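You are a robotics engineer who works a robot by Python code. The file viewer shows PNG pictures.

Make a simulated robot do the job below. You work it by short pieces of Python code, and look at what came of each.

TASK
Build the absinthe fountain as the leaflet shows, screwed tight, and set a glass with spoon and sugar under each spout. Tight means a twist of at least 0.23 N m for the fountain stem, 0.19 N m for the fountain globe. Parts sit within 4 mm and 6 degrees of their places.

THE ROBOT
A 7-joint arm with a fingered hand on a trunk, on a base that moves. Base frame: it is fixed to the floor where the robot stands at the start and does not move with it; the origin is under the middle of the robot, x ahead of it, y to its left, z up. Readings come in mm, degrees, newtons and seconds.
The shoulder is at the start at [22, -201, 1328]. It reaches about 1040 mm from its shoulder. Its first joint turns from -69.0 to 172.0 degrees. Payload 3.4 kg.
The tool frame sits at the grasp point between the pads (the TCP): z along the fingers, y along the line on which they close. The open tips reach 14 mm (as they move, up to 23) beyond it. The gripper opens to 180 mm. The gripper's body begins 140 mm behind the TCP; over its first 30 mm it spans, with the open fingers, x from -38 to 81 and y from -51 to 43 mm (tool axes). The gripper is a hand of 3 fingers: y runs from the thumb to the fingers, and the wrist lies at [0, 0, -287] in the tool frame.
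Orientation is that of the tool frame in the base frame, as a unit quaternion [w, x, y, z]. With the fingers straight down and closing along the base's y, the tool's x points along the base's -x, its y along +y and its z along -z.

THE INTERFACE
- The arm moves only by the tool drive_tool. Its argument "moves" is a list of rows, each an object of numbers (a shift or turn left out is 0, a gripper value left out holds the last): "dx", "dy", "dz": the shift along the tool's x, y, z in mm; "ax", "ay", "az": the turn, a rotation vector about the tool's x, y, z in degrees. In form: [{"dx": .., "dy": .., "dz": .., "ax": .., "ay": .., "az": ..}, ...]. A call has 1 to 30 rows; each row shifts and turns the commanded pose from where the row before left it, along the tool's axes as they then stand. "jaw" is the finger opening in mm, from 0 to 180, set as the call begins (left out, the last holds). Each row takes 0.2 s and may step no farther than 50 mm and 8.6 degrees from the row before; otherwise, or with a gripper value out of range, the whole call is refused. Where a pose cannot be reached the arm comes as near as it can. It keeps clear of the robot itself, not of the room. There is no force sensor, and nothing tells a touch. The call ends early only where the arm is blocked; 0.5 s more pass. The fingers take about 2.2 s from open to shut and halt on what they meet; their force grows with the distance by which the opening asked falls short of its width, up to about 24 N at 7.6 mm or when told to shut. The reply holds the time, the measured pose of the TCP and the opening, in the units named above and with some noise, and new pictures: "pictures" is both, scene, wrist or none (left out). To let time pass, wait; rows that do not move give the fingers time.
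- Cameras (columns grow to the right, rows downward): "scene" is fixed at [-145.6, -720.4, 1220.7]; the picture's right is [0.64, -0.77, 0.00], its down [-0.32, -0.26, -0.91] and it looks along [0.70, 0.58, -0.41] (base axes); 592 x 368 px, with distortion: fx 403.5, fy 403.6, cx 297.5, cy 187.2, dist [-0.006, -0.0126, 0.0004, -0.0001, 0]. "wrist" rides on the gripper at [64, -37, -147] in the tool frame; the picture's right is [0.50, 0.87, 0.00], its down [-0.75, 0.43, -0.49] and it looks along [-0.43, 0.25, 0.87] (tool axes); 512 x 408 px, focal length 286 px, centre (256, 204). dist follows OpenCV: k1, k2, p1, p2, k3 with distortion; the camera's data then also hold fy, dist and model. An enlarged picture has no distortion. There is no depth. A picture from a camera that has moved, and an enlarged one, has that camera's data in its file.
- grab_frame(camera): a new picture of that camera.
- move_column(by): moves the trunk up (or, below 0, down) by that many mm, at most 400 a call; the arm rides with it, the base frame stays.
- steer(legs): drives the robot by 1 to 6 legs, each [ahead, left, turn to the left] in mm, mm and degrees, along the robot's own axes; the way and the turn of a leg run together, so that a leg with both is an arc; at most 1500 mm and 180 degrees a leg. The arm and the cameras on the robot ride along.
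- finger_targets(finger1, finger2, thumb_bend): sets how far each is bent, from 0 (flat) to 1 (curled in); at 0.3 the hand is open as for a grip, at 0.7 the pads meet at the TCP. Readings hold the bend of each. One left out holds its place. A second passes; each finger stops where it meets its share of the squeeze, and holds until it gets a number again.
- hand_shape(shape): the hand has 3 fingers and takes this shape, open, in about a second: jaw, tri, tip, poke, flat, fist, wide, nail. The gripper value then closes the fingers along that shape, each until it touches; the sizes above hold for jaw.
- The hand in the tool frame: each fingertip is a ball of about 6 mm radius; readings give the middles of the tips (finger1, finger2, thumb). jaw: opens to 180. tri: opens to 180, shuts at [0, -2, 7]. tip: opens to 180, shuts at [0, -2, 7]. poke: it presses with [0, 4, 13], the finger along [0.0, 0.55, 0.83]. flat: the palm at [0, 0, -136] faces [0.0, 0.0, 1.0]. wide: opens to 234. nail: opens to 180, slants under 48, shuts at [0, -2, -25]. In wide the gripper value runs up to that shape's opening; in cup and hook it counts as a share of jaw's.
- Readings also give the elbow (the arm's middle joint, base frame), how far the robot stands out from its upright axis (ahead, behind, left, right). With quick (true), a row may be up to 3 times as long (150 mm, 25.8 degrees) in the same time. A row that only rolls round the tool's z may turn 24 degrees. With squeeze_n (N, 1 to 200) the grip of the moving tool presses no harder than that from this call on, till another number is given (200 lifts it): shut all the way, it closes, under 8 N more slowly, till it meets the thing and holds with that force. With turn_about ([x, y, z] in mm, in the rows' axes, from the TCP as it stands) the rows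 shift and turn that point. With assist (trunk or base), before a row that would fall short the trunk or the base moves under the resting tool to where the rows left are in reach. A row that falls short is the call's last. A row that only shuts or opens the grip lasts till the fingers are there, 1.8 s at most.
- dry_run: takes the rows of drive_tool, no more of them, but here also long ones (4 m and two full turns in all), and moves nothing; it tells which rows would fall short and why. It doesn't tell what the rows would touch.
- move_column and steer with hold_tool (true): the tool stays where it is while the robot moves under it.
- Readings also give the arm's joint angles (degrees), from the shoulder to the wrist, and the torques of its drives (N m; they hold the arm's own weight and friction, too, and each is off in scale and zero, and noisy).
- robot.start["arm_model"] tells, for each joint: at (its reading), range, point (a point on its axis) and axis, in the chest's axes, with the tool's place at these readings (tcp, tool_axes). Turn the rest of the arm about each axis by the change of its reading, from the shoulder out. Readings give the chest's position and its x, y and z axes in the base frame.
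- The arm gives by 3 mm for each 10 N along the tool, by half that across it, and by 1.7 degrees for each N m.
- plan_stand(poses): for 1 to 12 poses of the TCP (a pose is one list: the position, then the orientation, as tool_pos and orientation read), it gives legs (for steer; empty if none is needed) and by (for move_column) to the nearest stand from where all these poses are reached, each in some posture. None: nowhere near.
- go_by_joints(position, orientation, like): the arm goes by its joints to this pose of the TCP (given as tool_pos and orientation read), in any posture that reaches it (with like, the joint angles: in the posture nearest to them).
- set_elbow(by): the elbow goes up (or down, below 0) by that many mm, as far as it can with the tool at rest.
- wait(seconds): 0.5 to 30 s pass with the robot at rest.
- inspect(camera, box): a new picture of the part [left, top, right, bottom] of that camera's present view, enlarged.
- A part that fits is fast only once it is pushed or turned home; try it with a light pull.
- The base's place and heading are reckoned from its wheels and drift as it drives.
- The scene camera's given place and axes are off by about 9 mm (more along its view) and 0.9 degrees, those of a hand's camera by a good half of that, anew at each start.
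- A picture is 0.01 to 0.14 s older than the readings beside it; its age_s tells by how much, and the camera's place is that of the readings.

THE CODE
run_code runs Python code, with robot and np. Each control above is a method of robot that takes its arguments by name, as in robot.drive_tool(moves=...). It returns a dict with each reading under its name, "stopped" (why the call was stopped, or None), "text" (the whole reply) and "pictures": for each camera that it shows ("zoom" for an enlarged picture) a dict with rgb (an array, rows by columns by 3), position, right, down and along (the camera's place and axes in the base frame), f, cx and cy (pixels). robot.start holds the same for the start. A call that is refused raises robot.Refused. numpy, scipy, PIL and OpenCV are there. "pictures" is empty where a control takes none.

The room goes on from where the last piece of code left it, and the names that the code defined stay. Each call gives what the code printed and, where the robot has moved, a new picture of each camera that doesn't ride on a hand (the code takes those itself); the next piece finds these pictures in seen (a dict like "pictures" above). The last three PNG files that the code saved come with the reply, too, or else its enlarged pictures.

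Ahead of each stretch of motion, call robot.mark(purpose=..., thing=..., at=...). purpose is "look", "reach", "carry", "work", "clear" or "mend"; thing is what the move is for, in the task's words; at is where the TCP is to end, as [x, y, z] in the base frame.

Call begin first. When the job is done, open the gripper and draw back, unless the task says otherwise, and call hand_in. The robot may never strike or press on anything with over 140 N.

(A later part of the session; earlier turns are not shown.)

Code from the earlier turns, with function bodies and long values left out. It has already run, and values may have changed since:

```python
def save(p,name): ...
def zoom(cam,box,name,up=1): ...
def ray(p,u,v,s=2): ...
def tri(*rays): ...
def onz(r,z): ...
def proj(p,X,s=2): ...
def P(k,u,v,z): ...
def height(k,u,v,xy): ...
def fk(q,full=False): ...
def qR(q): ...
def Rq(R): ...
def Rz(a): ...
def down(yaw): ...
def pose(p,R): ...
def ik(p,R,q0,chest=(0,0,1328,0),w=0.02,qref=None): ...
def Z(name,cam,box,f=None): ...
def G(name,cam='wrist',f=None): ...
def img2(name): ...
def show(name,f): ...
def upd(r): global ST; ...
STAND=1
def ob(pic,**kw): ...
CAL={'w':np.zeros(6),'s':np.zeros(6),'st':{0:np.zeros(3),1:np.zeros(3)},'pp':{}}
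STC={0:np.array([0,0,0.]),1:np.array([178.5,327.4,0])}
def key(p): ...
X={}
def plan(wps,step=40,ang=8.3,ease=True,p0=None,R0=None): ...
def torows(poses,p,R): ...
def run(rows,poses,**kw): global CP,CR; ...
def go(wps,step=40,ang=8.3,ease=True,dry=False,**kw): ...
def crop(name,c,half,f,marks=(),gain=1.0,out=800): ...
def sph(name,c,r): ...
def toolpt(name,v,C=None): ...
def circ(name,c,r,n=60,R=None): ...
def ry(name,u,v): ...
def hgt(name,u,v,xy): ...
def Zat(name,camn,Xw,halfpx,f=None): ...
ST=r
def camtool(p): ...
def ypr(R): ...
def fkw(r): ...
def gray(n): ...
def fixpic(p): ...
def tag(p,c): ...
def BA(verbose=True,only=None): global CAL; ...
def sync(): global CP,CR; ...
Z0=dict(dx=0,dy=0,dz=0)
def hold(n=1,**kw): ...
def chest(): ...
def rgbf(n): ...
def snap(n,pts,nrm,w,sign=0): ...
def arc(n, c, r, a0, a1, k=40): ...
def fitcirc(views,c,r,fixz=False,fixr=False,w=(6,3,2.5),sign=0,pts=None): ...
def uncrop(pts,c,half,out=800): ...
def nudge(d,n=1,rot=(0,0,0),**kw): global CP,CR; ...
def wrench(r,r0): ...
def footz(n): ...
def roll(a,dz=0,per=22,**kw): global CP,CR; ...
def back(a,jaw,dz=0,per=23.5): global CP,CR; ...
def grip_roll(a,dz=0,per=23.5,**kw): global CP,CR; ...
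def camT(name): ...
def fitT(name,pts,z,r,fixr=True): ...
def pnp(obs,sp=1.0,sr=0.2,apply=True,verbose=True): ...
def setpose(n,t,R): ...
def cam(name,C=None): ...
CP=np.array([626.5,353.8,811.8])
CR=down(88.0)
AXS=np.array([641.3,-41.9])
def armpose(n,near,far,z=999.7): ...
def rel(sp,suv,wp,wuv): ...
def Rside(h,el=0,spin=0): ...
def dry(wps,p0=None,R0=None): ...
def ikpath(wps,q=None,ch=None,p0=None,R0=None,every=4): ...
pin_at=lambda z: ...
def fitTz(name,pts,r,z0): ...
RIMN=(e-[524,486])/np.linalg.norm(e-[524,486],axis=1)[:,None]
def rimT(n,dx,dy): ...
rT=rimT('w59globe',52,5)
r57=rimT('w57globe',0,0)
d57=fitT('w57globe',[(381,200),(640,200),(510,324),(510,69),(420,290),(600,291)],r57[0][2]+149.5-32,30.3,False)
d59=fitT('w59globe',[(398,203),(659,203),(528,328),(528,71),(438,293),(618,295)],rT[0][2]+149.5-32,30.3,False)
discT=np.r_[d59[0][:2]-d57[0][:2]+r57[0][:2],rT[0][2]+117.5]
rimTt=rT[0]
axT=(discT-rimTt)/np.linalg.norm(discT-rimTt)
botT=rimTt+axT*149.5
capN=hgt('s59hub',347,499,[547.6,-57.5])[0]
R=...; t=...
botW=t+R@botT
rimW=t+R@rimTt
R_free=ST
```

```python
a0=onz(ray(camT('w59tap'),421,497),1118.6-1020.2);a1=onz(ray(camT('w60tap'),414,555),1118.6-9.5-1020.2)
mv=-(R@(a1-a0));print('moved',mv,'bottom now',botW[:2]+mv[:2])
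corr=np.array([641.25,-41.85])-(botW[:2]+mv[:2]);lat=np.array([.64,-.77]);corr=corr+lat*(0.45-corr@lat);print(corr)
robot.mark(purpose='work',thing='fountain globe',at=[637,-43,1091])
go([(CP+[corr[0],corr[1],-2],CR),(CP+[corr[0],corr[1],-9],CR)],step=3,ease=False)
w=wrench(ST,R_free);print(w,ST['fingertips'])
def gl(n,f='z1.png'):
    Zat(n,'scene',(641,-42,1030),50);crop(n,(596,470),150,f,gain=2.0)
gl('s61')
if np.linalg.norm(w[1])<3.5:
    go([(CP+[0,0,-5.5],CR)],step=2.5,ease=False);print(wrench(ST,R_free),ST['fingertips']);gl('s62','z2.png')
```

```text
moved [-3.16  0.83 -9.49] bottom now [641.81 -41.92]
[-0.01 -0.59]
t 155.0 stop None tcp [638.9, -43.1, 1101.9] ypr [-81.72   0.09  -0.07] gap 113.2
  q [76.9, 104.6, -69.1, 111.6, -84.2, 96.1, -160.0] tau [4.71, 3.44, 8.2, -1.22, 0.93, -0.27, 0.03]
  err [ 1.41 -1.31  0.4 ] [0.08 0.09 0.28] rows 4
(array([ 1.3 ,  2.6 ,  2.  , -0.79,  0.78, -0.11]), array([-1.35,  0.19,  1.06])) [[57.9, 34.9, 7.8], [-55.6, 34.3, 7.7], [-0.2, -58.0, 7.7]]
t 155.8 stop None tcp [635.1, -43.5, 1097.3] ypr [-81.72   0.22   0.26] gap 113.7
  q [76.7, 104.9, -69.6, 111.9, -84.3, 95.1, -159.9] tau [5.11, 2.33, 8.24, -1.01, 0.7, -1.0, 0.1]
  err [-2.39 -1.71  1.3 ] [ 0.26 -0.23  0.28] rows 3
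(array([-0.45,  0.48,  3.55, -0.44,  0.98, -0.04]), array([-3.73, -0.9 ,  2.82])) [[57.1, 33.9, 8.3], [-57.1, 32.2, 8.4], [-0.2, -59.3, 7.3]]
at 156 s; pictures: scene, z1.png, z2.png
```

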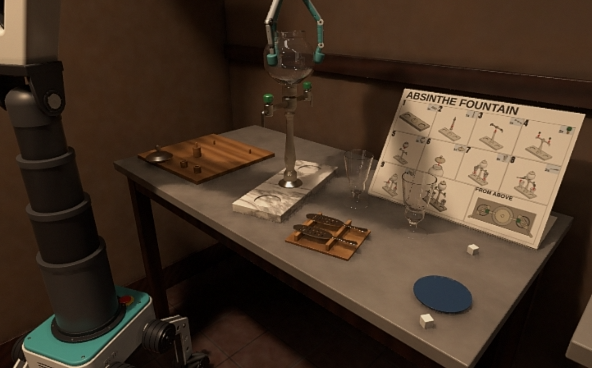

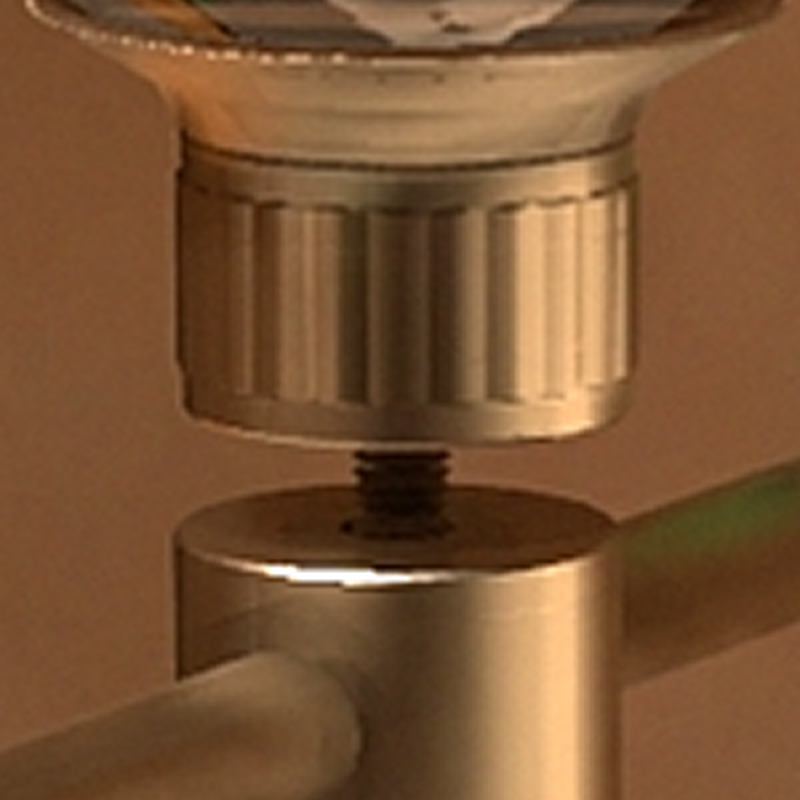

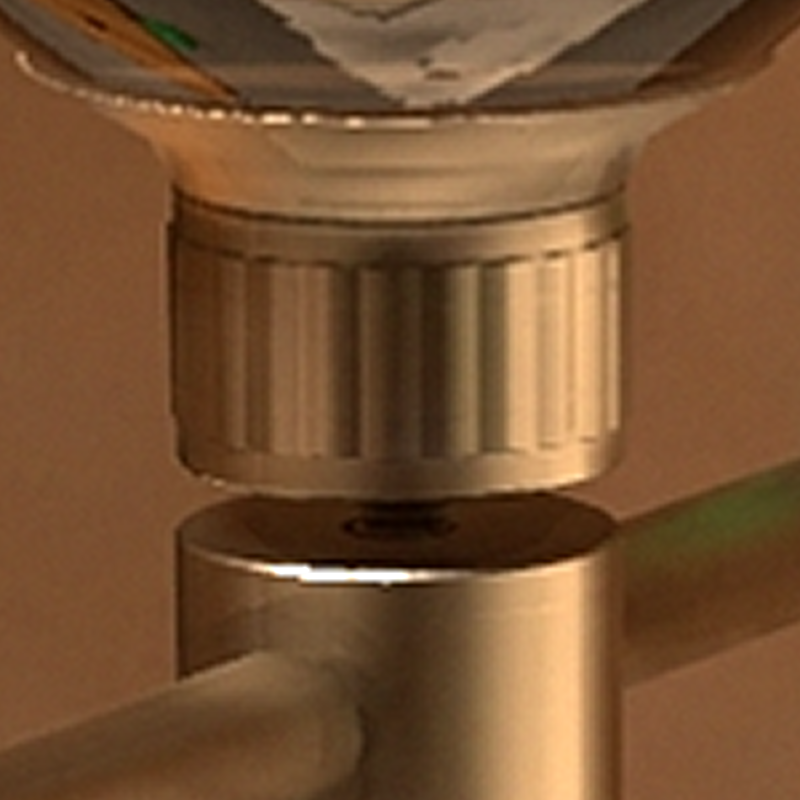

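```python
go([(CP+[-1.2,-0.3,-1.5],CR)],step=2.5,ease=False);print(wrench(ST,R_free),ST['fingertips']);gl('s63')
G('w63full');Z('w63globe','wrist',[110,90,410,330],'z2.png');print(rimT('w63globe',40,5))
```

```text
t 156.3 stop None tcp [634.7, -43.4, 1097.0] ypr [-81.56   0.21   0.42] gap 113.6
  q [76.7, 105.1, -69.7, 112.2, -84.4, 94.8, -159.9] tau [3.45, 2.46, 6.98, -0.21, 0.87, -0.89, 0.12]
  err [-1.59 -1.31  2.5 ] [ 0.27 -0.39  0.44] rows 1
(array([ 2.52,  0.12,  7.38, -0.64,  1.55, -0.03]), array([-2.67, -1.86,  6.26])) [[56.8, 34.7, 8.0], [-56.9, 33.9, 7.3], [-0.2, -59.3, 7.3]]
(array([  1.3 ,   4.31, -58.78]), np.float64(0.5997203365032454))
at 156 s; pictures: scene, z1.png, z2.png
```

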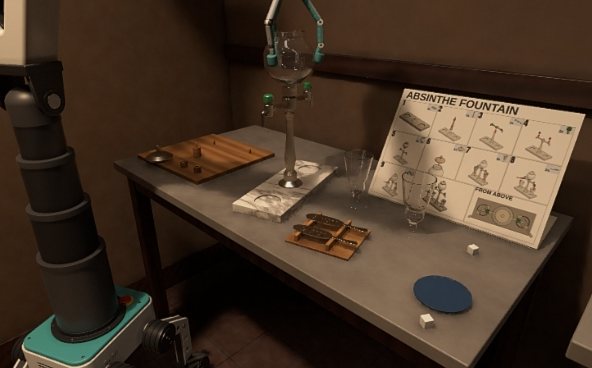

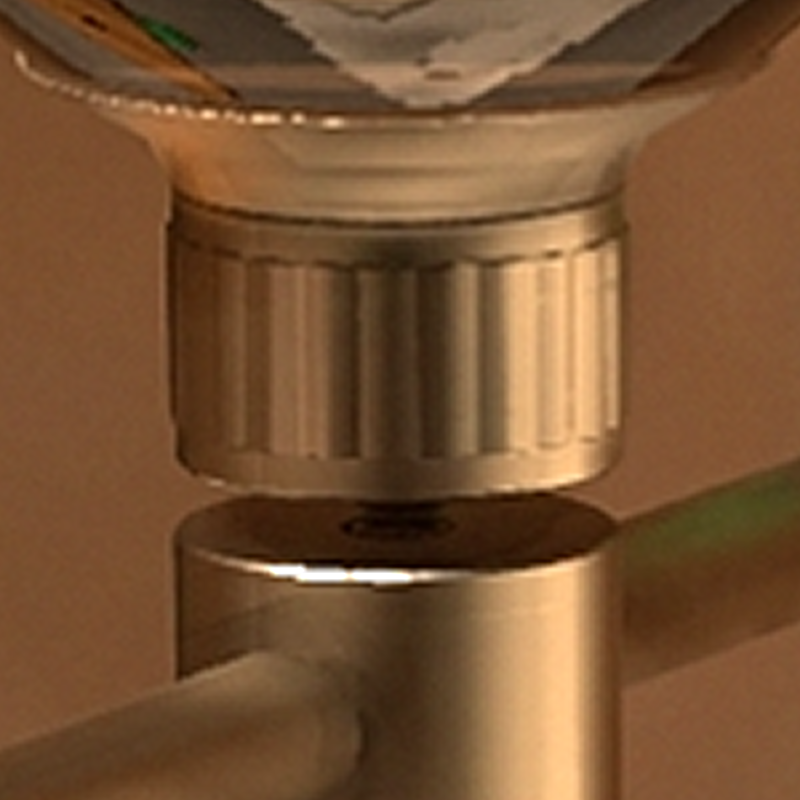

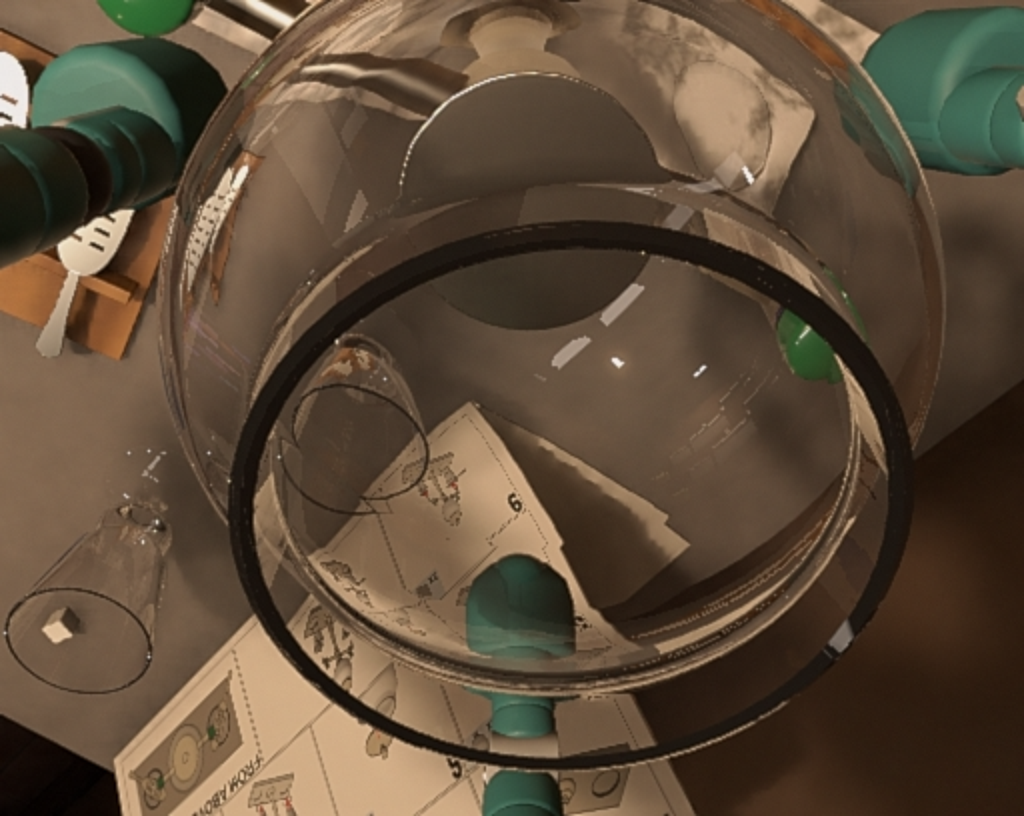

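```python
def rollA(a,c,dz=0,per=22,lead=False,**kw):
    global CP,CR
    n=int(np.ceil(abs(a)/per));rows=([dict(Z0)] if lead else [])+[dict(az=a/n,dz=dz/n)]*n
    c=np.array([c[0],c[1],0.]);r=robot.drive_tool(moves=rows,turn_about=[float(x) for x in c],**kw)
    pv=CP+CR@c+CR[:,2]*dz;CR=CR@Rz(a);CP=pv-CR@c
    upd(r);print('  cmd',CP,'wr',wrench(r,R_free),r['fingertips']);return r
rollA(324,(0.6,4.6),dz=0.4)
gl('s64');G('w64full',f='z2.png')
```

```text
t 159.9 stop None tcp [637.2, -47.3, 1096.3] ypr [-45.9   -0.06   0.15] gap 113.6
  q [71.8, 105.6, -66.2, 111.6, -83.6, 93.4, 163.7] tau [3.89, 3.45, 7.39, -0.41, 0.89, -1.52, 0.22]
  cmd [ 637.87  -44.49 1094.1 ] wr (array([ 5.37,  2.18,  8.08, -1.56,  2.9 ,  0.06]), array([-4.42, -2.44,  5.7 ])) [[58.2, 34.6, 7.4], [-56.9, 33.9, 7.3], [0.0, -57.9, 7.2]]
at 160 s; pictures: scene, z1.png, z2.png
```

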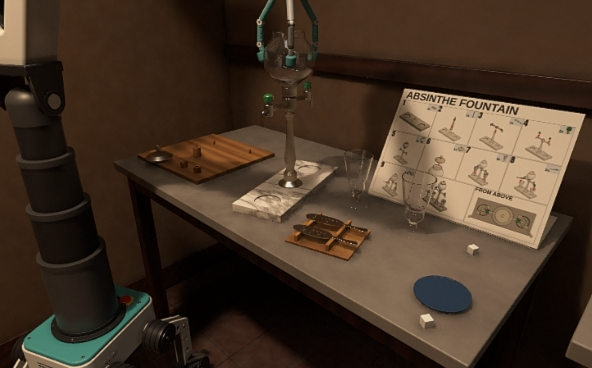

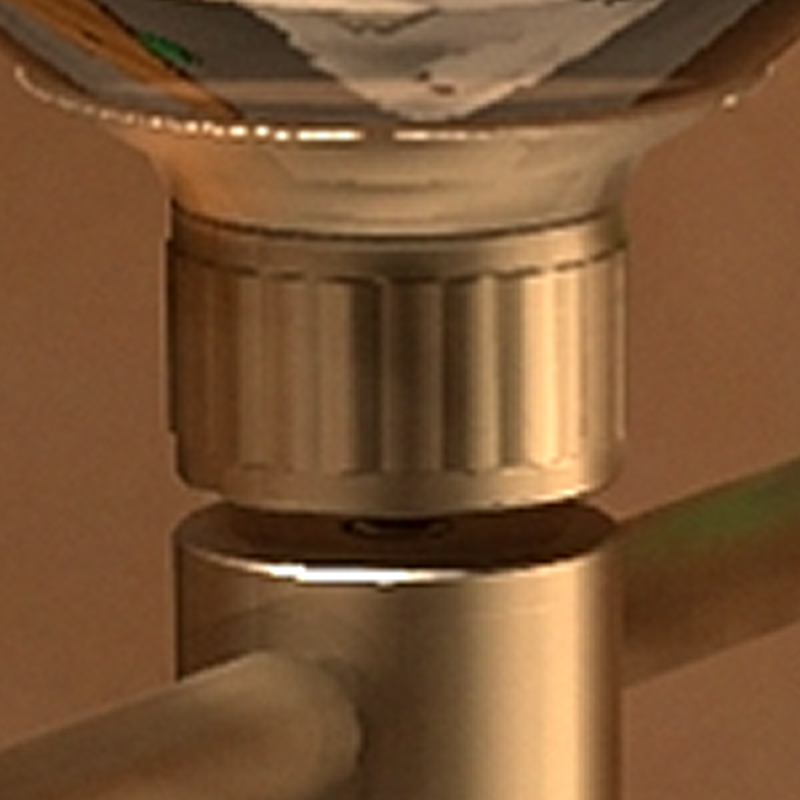

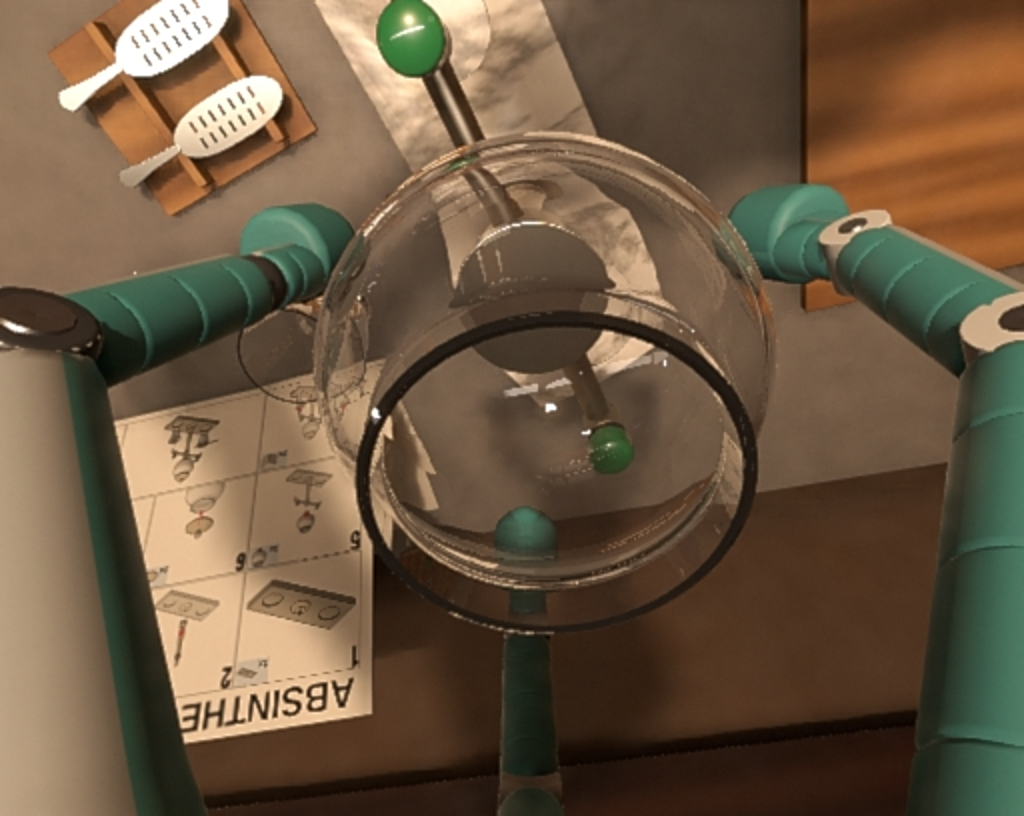

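```python
def back2(a,jaw,shift=(0,0,0),per=23.5):
    global CP,CR
    n=int(np.ceil(abs(a)/per));poses=[(CP.copy(),CR.copy())]
    for i in range(1,n+1): poses.append((CP+np.array(shift,float)*min(1,i/4),CR@Rz(-a*i/n)))
    rows=torows(poses,CP,CR)
    for r_ in rows: r_['ax']=0;r_['ay']=0
    return run(rows,poses,jaw=jaw)
pv=CR@np.array([0.6,4.6,0])
back2(329,142,pv+[-0.5,-0.5,0]);R_free=ST
G('w65full');Z('w65globe','wrist',[110,90,410,330],'z2.png');print(rimT('w65globe',0,5))
gl('s65')
```

```text
t 164.3 stop None tcp [640.4, -41.2, 1094.4] ypr [-76.93  -0.11   0.23] gap 140.7
  q [77.6, 104.2, -70.8, 111.6, -85.2, 94.8, -164.6] tau [3.45, 3.1, 7.12, -0.06, 0.89, 0.07, -0.01]
  err [0.14 0.16 0.3 ] [-0.05 -0.25  0.07] rows 15
(array([ -2.1 ,   0.04, -56.91]), np.float64(0.012464493651761726))
at 164 s; pictures: scene, z2.png, z1.png
```

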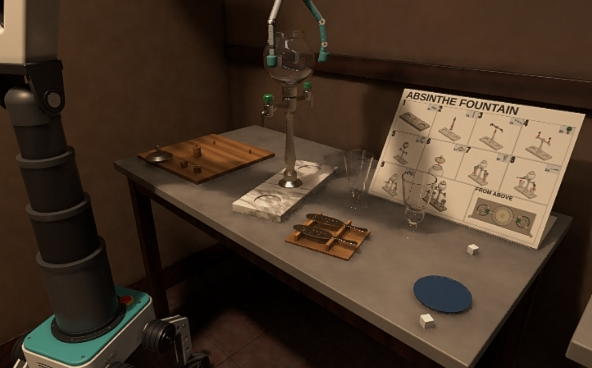

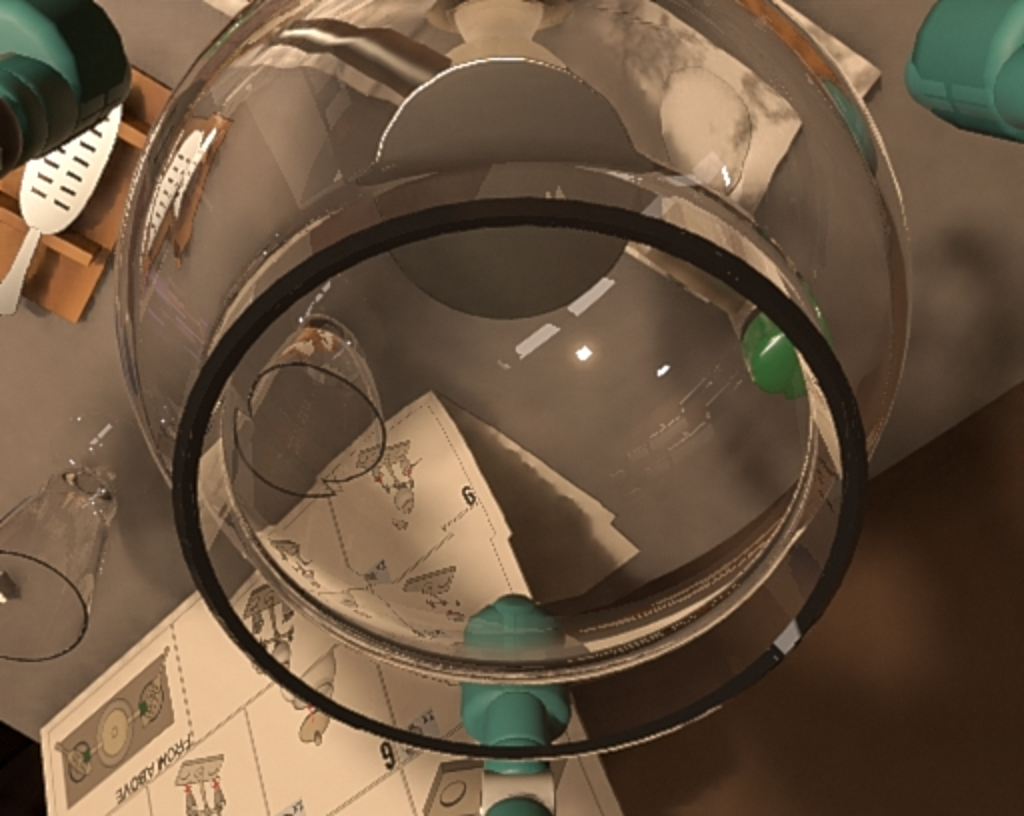

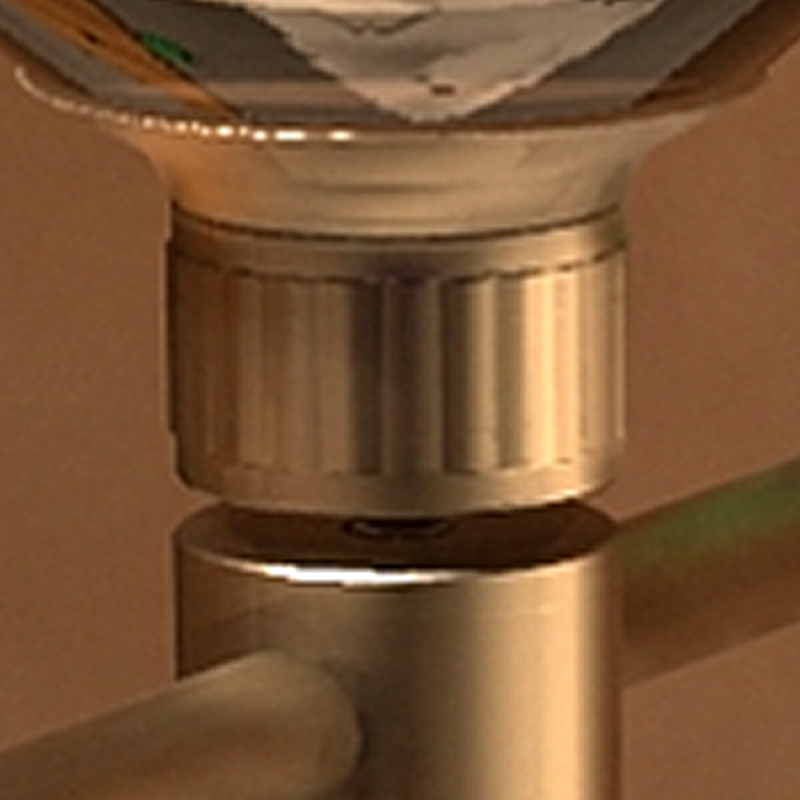

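```python
print(CP, ypr(CR))
```

```text
[ 640.26  -41.36 1094.1 ] [-77.   0.   0.]
at 164 s; pictures: none, as the robot has not moved
```

```python
G('s70full','scene','a.png');G('w70full','wrist','b.png');gl('s70g','c.png')
print({k:ST[k] for k in ST if k not in('text','pictures')})
print(CAL.keys(), STC, STAND)
print({k:np.round(v,1) for k,v in X.items()})
```

```text
{'stopped': None, 'clock': 164.3, 'tool_pos': [640.4, -41.2, 1094.4], 'orientation': [0.002, 0.622, 0.783, 0.001], 'finger_gap': 140.7, 'shape': 'jaw', 'bend': [0.39, 0.38, 0.39], 'fingertips': [[67.4, 39.1, 7.0], [-66.9, 39.4, 6.9], [-0.4, -77.0, 6.2]], 'joint angles': [77.6, 104.2, -70.8, 111.6, -85.2, 94.8, -164.6], 'joint torques': [3.45, 3.1, 7.12, -0.06, 0.89, 0.07, -0.01], 'elbow': [338.9, -231.4, 1352.6], "joints allow a turn about the tool's z of": [330.0, 0.0], 'trunk travel left (down, up)': [-434.0, 109.0], 'robot x, y, heading': [178.7, 327.1, 20.2], 'stands out': [372.0, 285.0, 256.0, 657.0], 'chest position': [181.6, 317.6, 1327.9], 'chest axes': [[0.9368, 0.3497, -0.0077], [-0.3496, 0.9369, 0.0064], [0.0094, -0.0033, 1.0]]}
dict_keys(['w', 's', 'st', 'pp']) {0: array([0., 0., 0.]), 1: array([178.5, 327.4,   0. ])} 1
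{'b1': array([456.4,  -9.3, 761.6]), 'b2': array([ 484.4, -145.4,  761.7]), 'b3': array([825.3, -74.4, 761.7]), 'b4': array([796.7,  60.9, 761.5]), 'b2b': array([ 484.7, -144.9,  740.8]), 'stud': array([641. , -41.9, 789.1]), 'boss': array([640.6, -42.2, 773.7]), 'tfr': array([815.9, 177.3, 753.7]), 'tfl': array([829.7, 514.9, 753.6]), 'peg1': array([759.3, 238.1, 769.5]), 'peg2': array([746.3, 408.7, 769.7]), 'so1': array([540.3, 238.1, 773.6]), 'so2': array([543. , 308.1, 773.5]), 'h1': array([625.8, 258.6, 812.4]), 'hub': array([629.6, 353.6, 812. ]), 'h2': array([633.3, 447.6, 812.4]), 'r1': array([ 430.9, -205. ,  744.5]), 'r2': array([ 455.6, -352.3,  744.6]), 'r3': array([ 582.8, -330.5,  744.6]), 'r4': array([ 440.6, -231.6,  760.7]), 'r5': array([ 453.2, -305.4,  760.7]), 'r6': array([ 570.8, -285.4,  760.6]), 'cA': array([ 384.3, -547.9,  755.5]), 'cB': array([ 642.4, -537.2,  755.6]), 'lf1': array([ 755.4, -221.1,  744.8]), 'lf2': array([ 758.4, -230.2,  750.8]), 'tabfl': array([1056.1,  512.5,  740.6]), 'tnr': array([499.5, 190.2, 753.4]), 'tnl': array([512.4, 527.5, 753.6]), 'b1b': array([456.3,  -9.4, 740.6]), 'stip': array([511.6, 321.5, 994.7]), 'scol': array([512.1, 321.4, 952.8])}
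at 164 s; pictures: a.png, b.png, c.png
```

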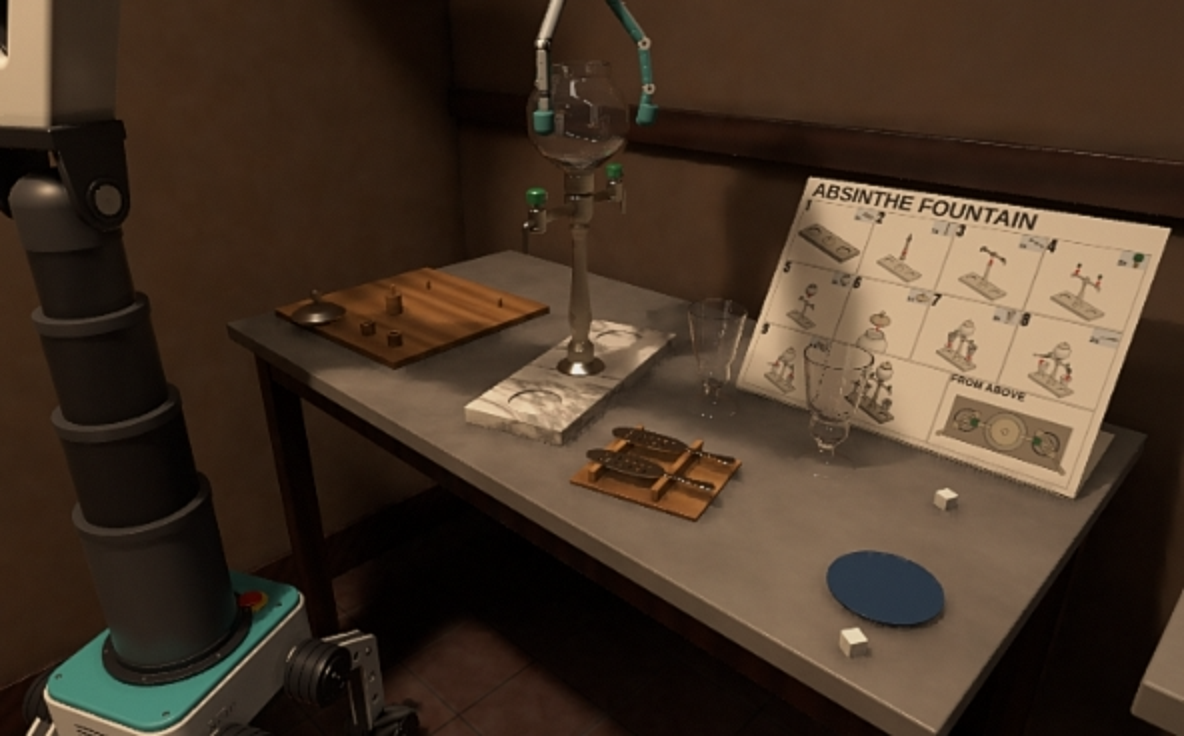

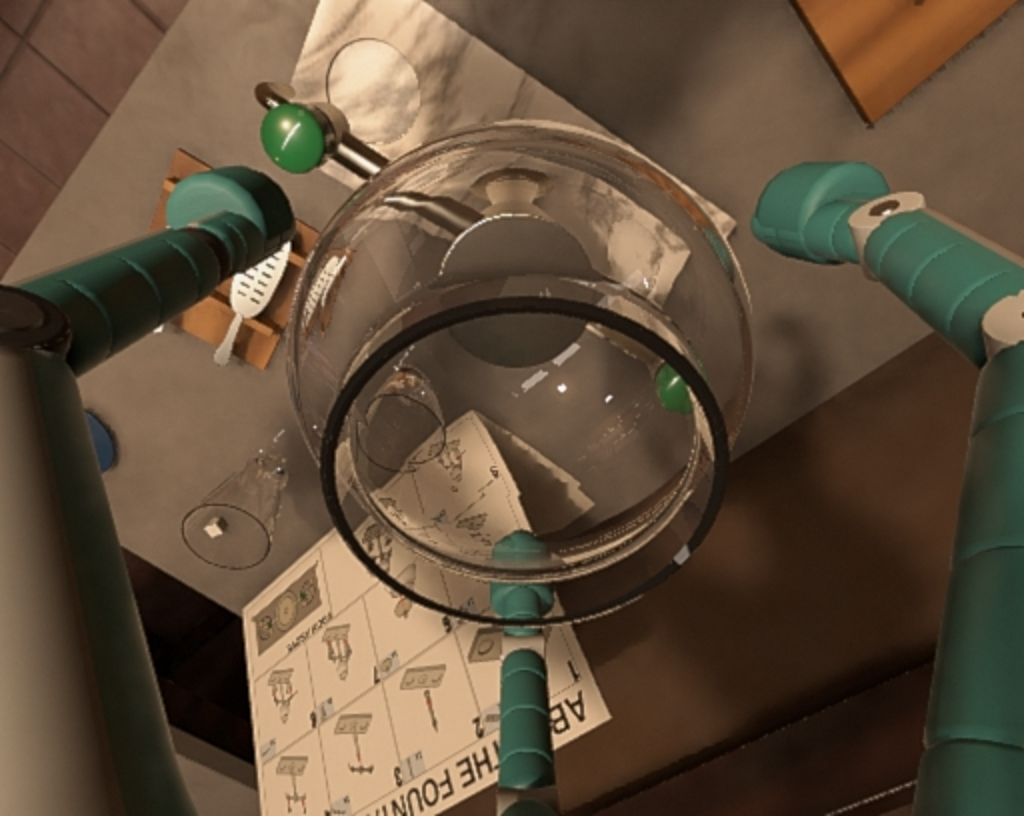

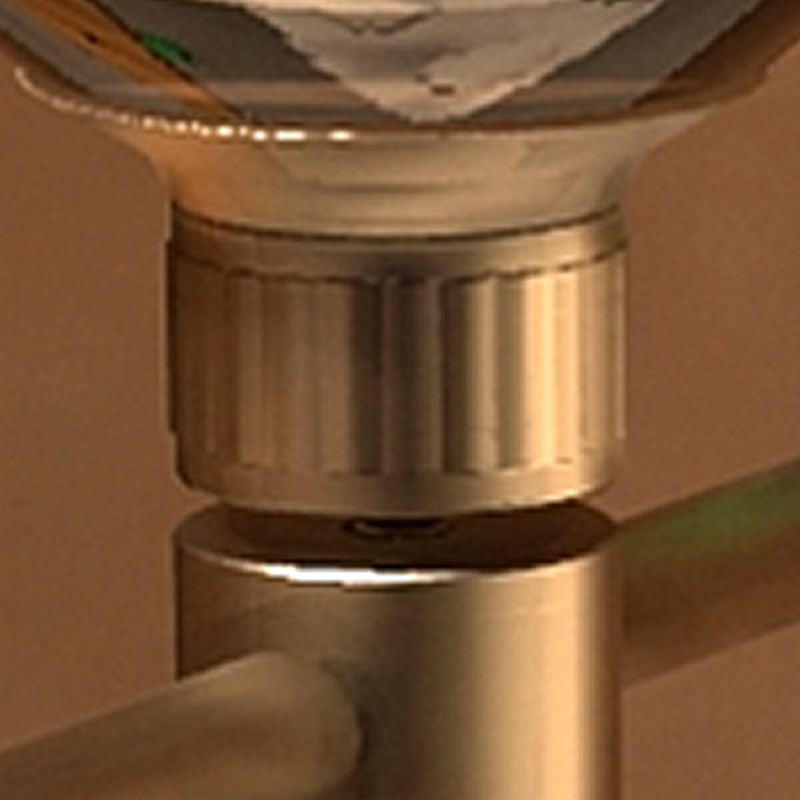

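```python
robot.mark(purpose='work',thing='fountain globe',at=[641,-42,1093])
def grip_roll2(a,dz=0,shift=(0,0,0),per=23.5,**kw):
    global CP,CR
    n=int(np.ceil(abs(a)/per));d=CR.T@np.array(shift,float)
    rows=[dict(dx=float(d[0]),dy=float(d[1]),dz=float(d[2]))]+[dict(Z0)]+[dict(az=a/n,dz=dz/n)]*n
    r=robot.drive_tool(moves=rows,jaw=0,**kw);CP=CP+np.array(shift,float)+CR[:,2]*dz;CR=CR@Rz(a);upd(r);print('  wr',wrench(r,R_free),r['fingertips']);return r
r=grip_roll(329,dz=1.15,squeeze_n=8)
gl('s71g','a.png');G('w71full','wrist','b.png')
```

```text
t 168.5 stop None tcp [641.2, -43.5, 1094.2] ypr [-45.9    0.15   0.06] gap 116.7
  q [71.3, 104.8, -66.1, 111.3, -83.7, 93.2, 164.1] tau [3.33, 4.86, 7.4, -0.93, 0.17, -0.14, 0.19]
  wr (array([ 1.46,  3.37,  0.65, -0.47,  0.92,  0.2 ]), array([-1.69,  2.11, -0.15])) [[54.8, 31.9, 7.5], [-56.2, 32.0, 7.4], [-0.1, -64.9, 7.3]]
at 168 s; pictures: scene, a.png, b.png
```

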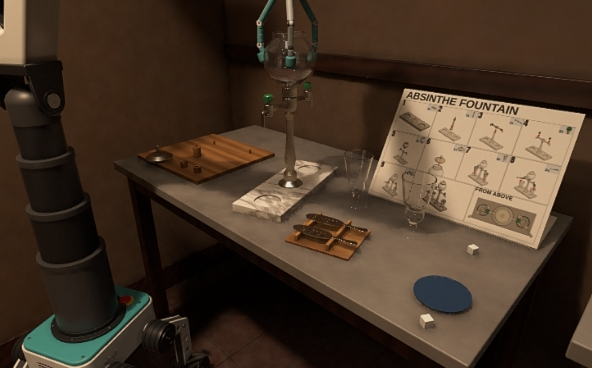

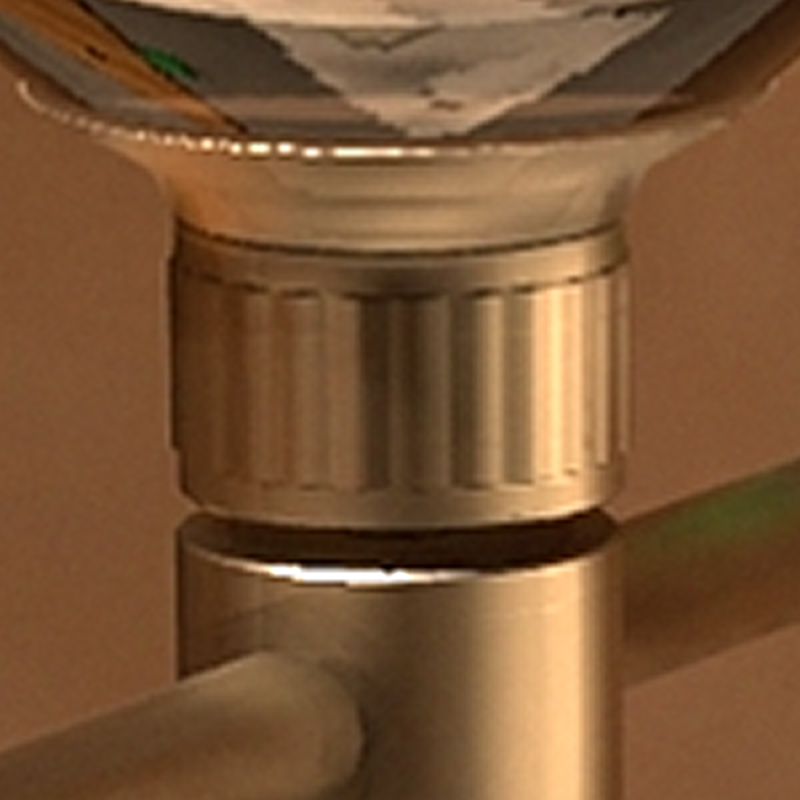

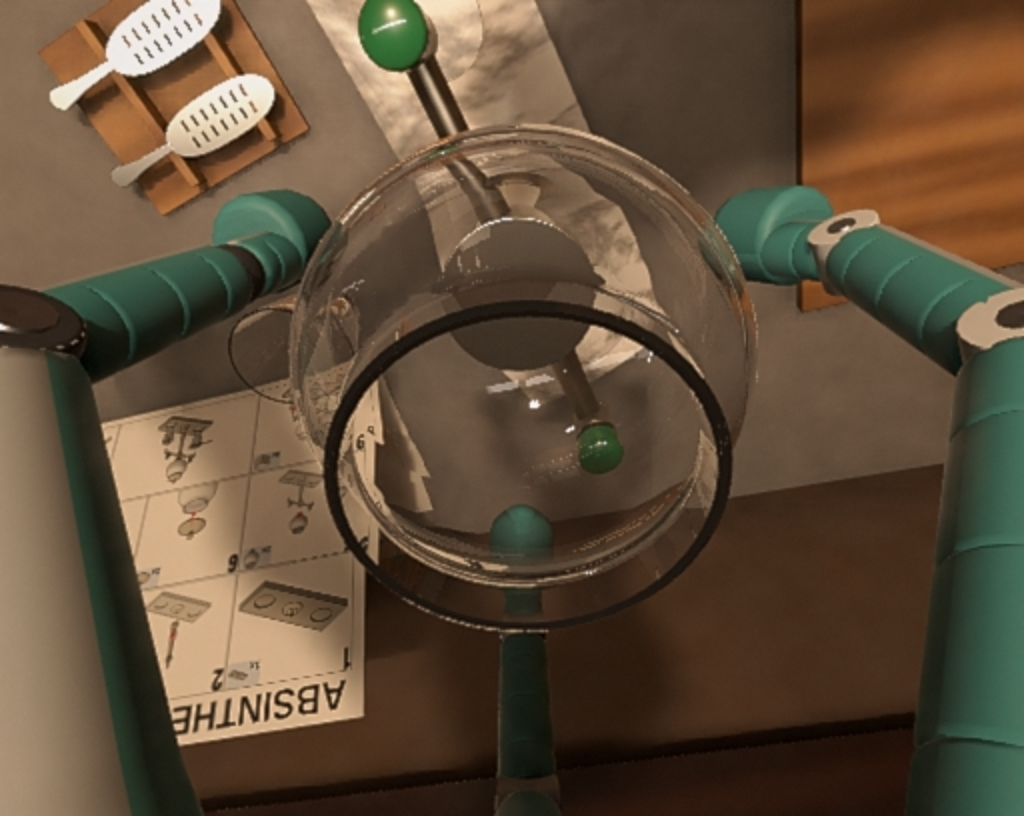

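```python
r=back2(329,138)
r=grip_roll(329,dz=1.15,squeeze_n=8)
gl('s72g','a.png');G('w72full','wrist')
Zat('s72a','scene',(640.8,-42.4,990),50,'b.png')
```

```text
t 173.1 stop None tcp [639.9, -42.8, 1092.8] ypr [-76.76   0.23   0.11] gap 136.3
  q [78.1, 104.3, -71.6, 111.5, -85.0, 94.8, -164.9] tau [3.33, 3.15, 6.9, 0.03, 0.94, -0.01, 0.02]
  err [-0.36 -1.44 -0.15] [ 0.25 -0.05  0.24] rows 15
t 178.1 stop None tcp [639.7, -44.4, 1091.8] ypr [-45.8    0.11  -0.04] gap 114.9
  q [71.3, 104.9, -66.2, 111.4, -83.8, 93.1, 163.9] tau [4.3, 3.97, 8.41, -1.34, 0.5, -0.7, 0.11]
  wr (array([-1.78,  2.37, -1.35, -0.63,  0.39,  0.12]), array([-3.16,  0.64, -2.05])) [[56.3, 32.3, 7.4], [-57.6, 33.2, 7.1], [0.1, -62.8, 7.2]]
at 178 s; pictures: scene, a.png, b.png
```

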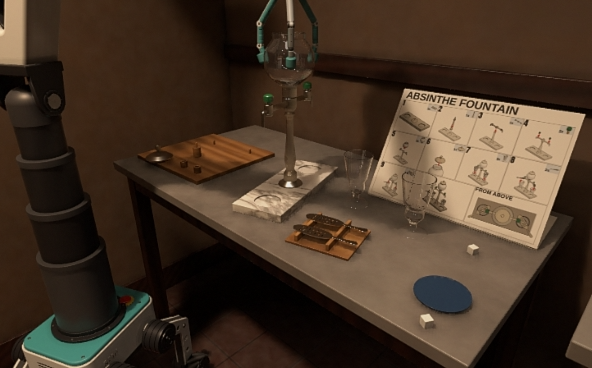

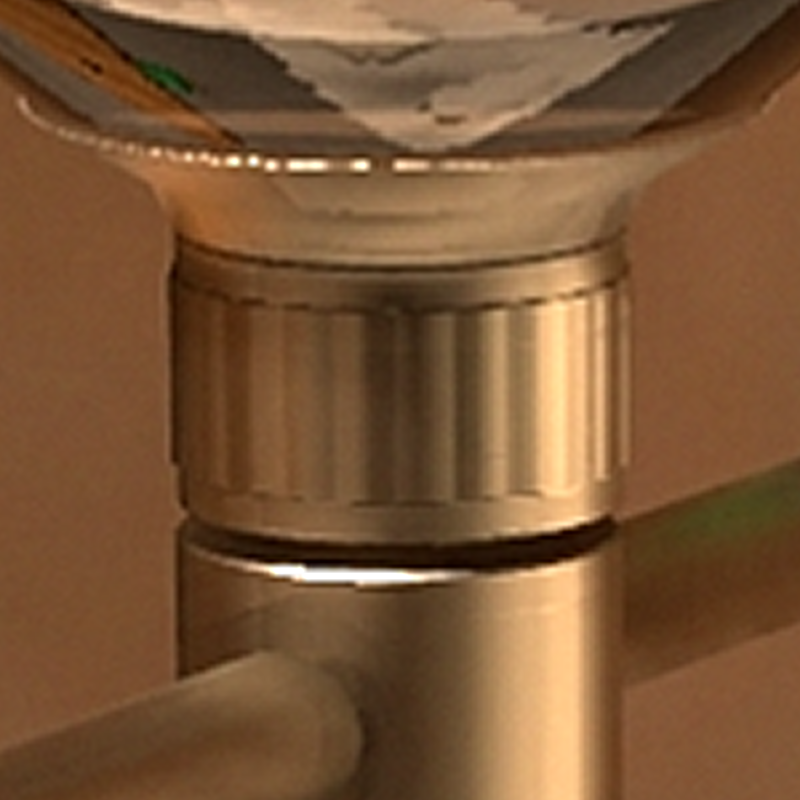

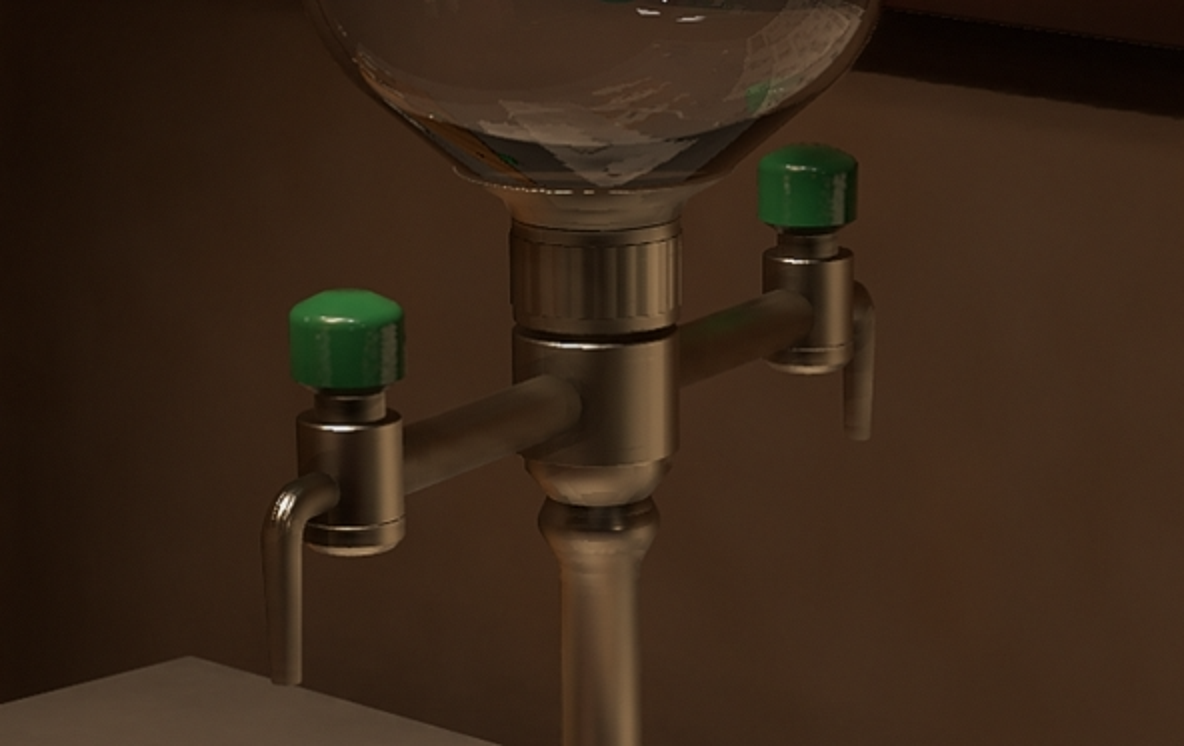

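```python
r=back2(282,138)
r=grip_roll(282,dz=1.0,squeeze_n=8)
gl('s73g','a.png');G('w73full','wrist')
r1=robot.grab_frame(camera='wrist');print([k for k in r1 if k not in('pictures','text')])
```

```text
t 182.6 stop None tcp [641.6, -42.8, 1092.5] ypr [-123.79   -0.1    -0.05] gap 137.1
  q [76.3, 104.2, -70.6, 111.4, -85.1, 94.1, -117.7] tau [3.49, 3.53, 6.94, -0.05, 0.91, -0.01, 0.16]
  err [ 1.34 -1.44  0.7 ] [-0.05  0.1   0.21] rows 13
t 186.6 stop None tcp [640.8, -41.9, 1090.5] ypr [-45.9    0.15   0.06] gap 116.0
  q [71.9, 104.8, -67.3, 111.5, -84.2, 92.6, 164.2] tau [3.47, 4.02, 7.23, -0.27, 1.12, -0.29, 0.19]
  wr (array([ 2.21,  1.42,  0.65, -0.82,  0.82,  0.19]), array([-0.64, -0.83, -0.37])) [[56.5, 32.9, 6.5], [-56.1, 32.1, 6.2], [-0.2, -65.6, 6.8]]
['stopped', 'taken']
at 187 s; pictures: scene, a.png
```

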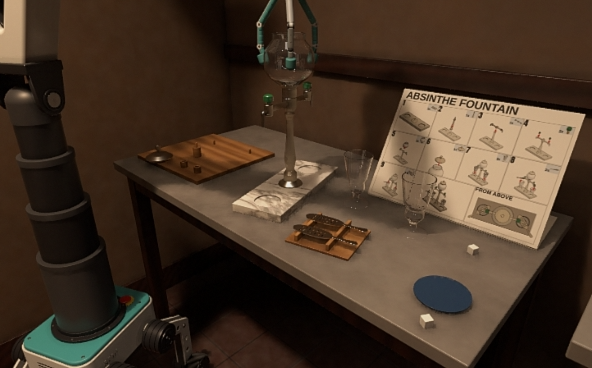

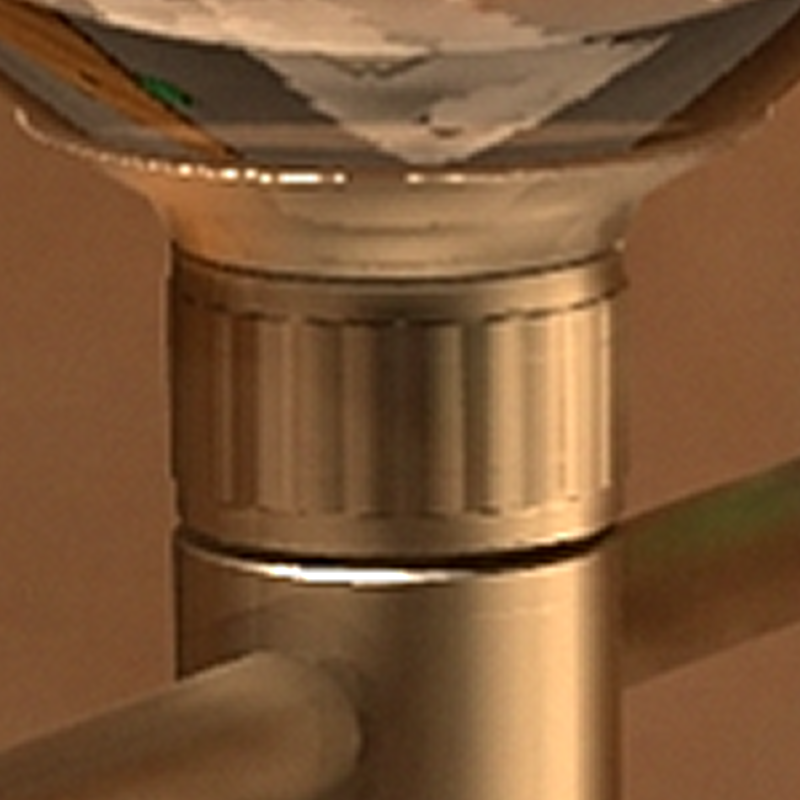

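```python
r=back2(282,138)
r=grip_roll(117,dz=0.4,squeeze_n=12)
gl('s74g','a.png');Zat('s74a','scene',(640.8,-42.4,990),50,'b.png')
def shiftpx(n0,n1,box):
    import cv2
    a=np.asarray(img2(n0).convert('L'),np.float32)[box[1]:box[3],box[0]:box[2]];b=np.asarray(img2(n1).convert('L'),np.float32)[box[1]:box[3],box[0]:box[2]]
    W=np.eye(2,3,dtype=np.float32)
    cc,W=cv2.findTransformECC(a,b,W,cv2.MOTION_TRANSLATION,(3,200,1e-6),None,5)
    return W[:,2].round(2),round(cc,3)
print(shiftpx('s72a','s74a',(240,270,440,640)),shiftpx('s72a','s74a',(745,190,900,460)))
```

```text
t 190.8 stop None tcp [641.2, -42.5, 1089.5] ypr [-123.79    0.16   -0.05] gap 139.4
  q [74.9, 104.5, -68.9, 111.3, -84.4, 94.0, -118.0] tau [4.33, 3.15, 7.28, -0.45, 0.88, 0.17, 0.05]
  err [ 0.94 -1.14 -1.3 ] [ 0.15 -0.05  0.21] rows 13
t 193.4 stop None tcp [639.8, -42.0, 1089.7] ypr [119.33   0.31   0.08] gap 115.2
  q [70.2, 105.0, -64.8, 111.6, -83.8, 93.2, -0.9] tau [3.37, 3.53, 7.39, -0.3, 1.24, -0.25, 0.15]
  wr (array([ 0.86,  0.67,  0.02, -0.65,  0.36,  0.15]), array([-0.43, -1.11, -0.73])) [[54.4, 31.5, 6.6], [-55.4, 33.8, 6.9], [0.0, -64.3, 7.0]]
(array([-1.04,  0.17], dtype=float32), 0.991) (array([-0.66, -0.15], dtype=float32), 0.949)
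at 193 s; pictures: scene, a.png, b.png
```

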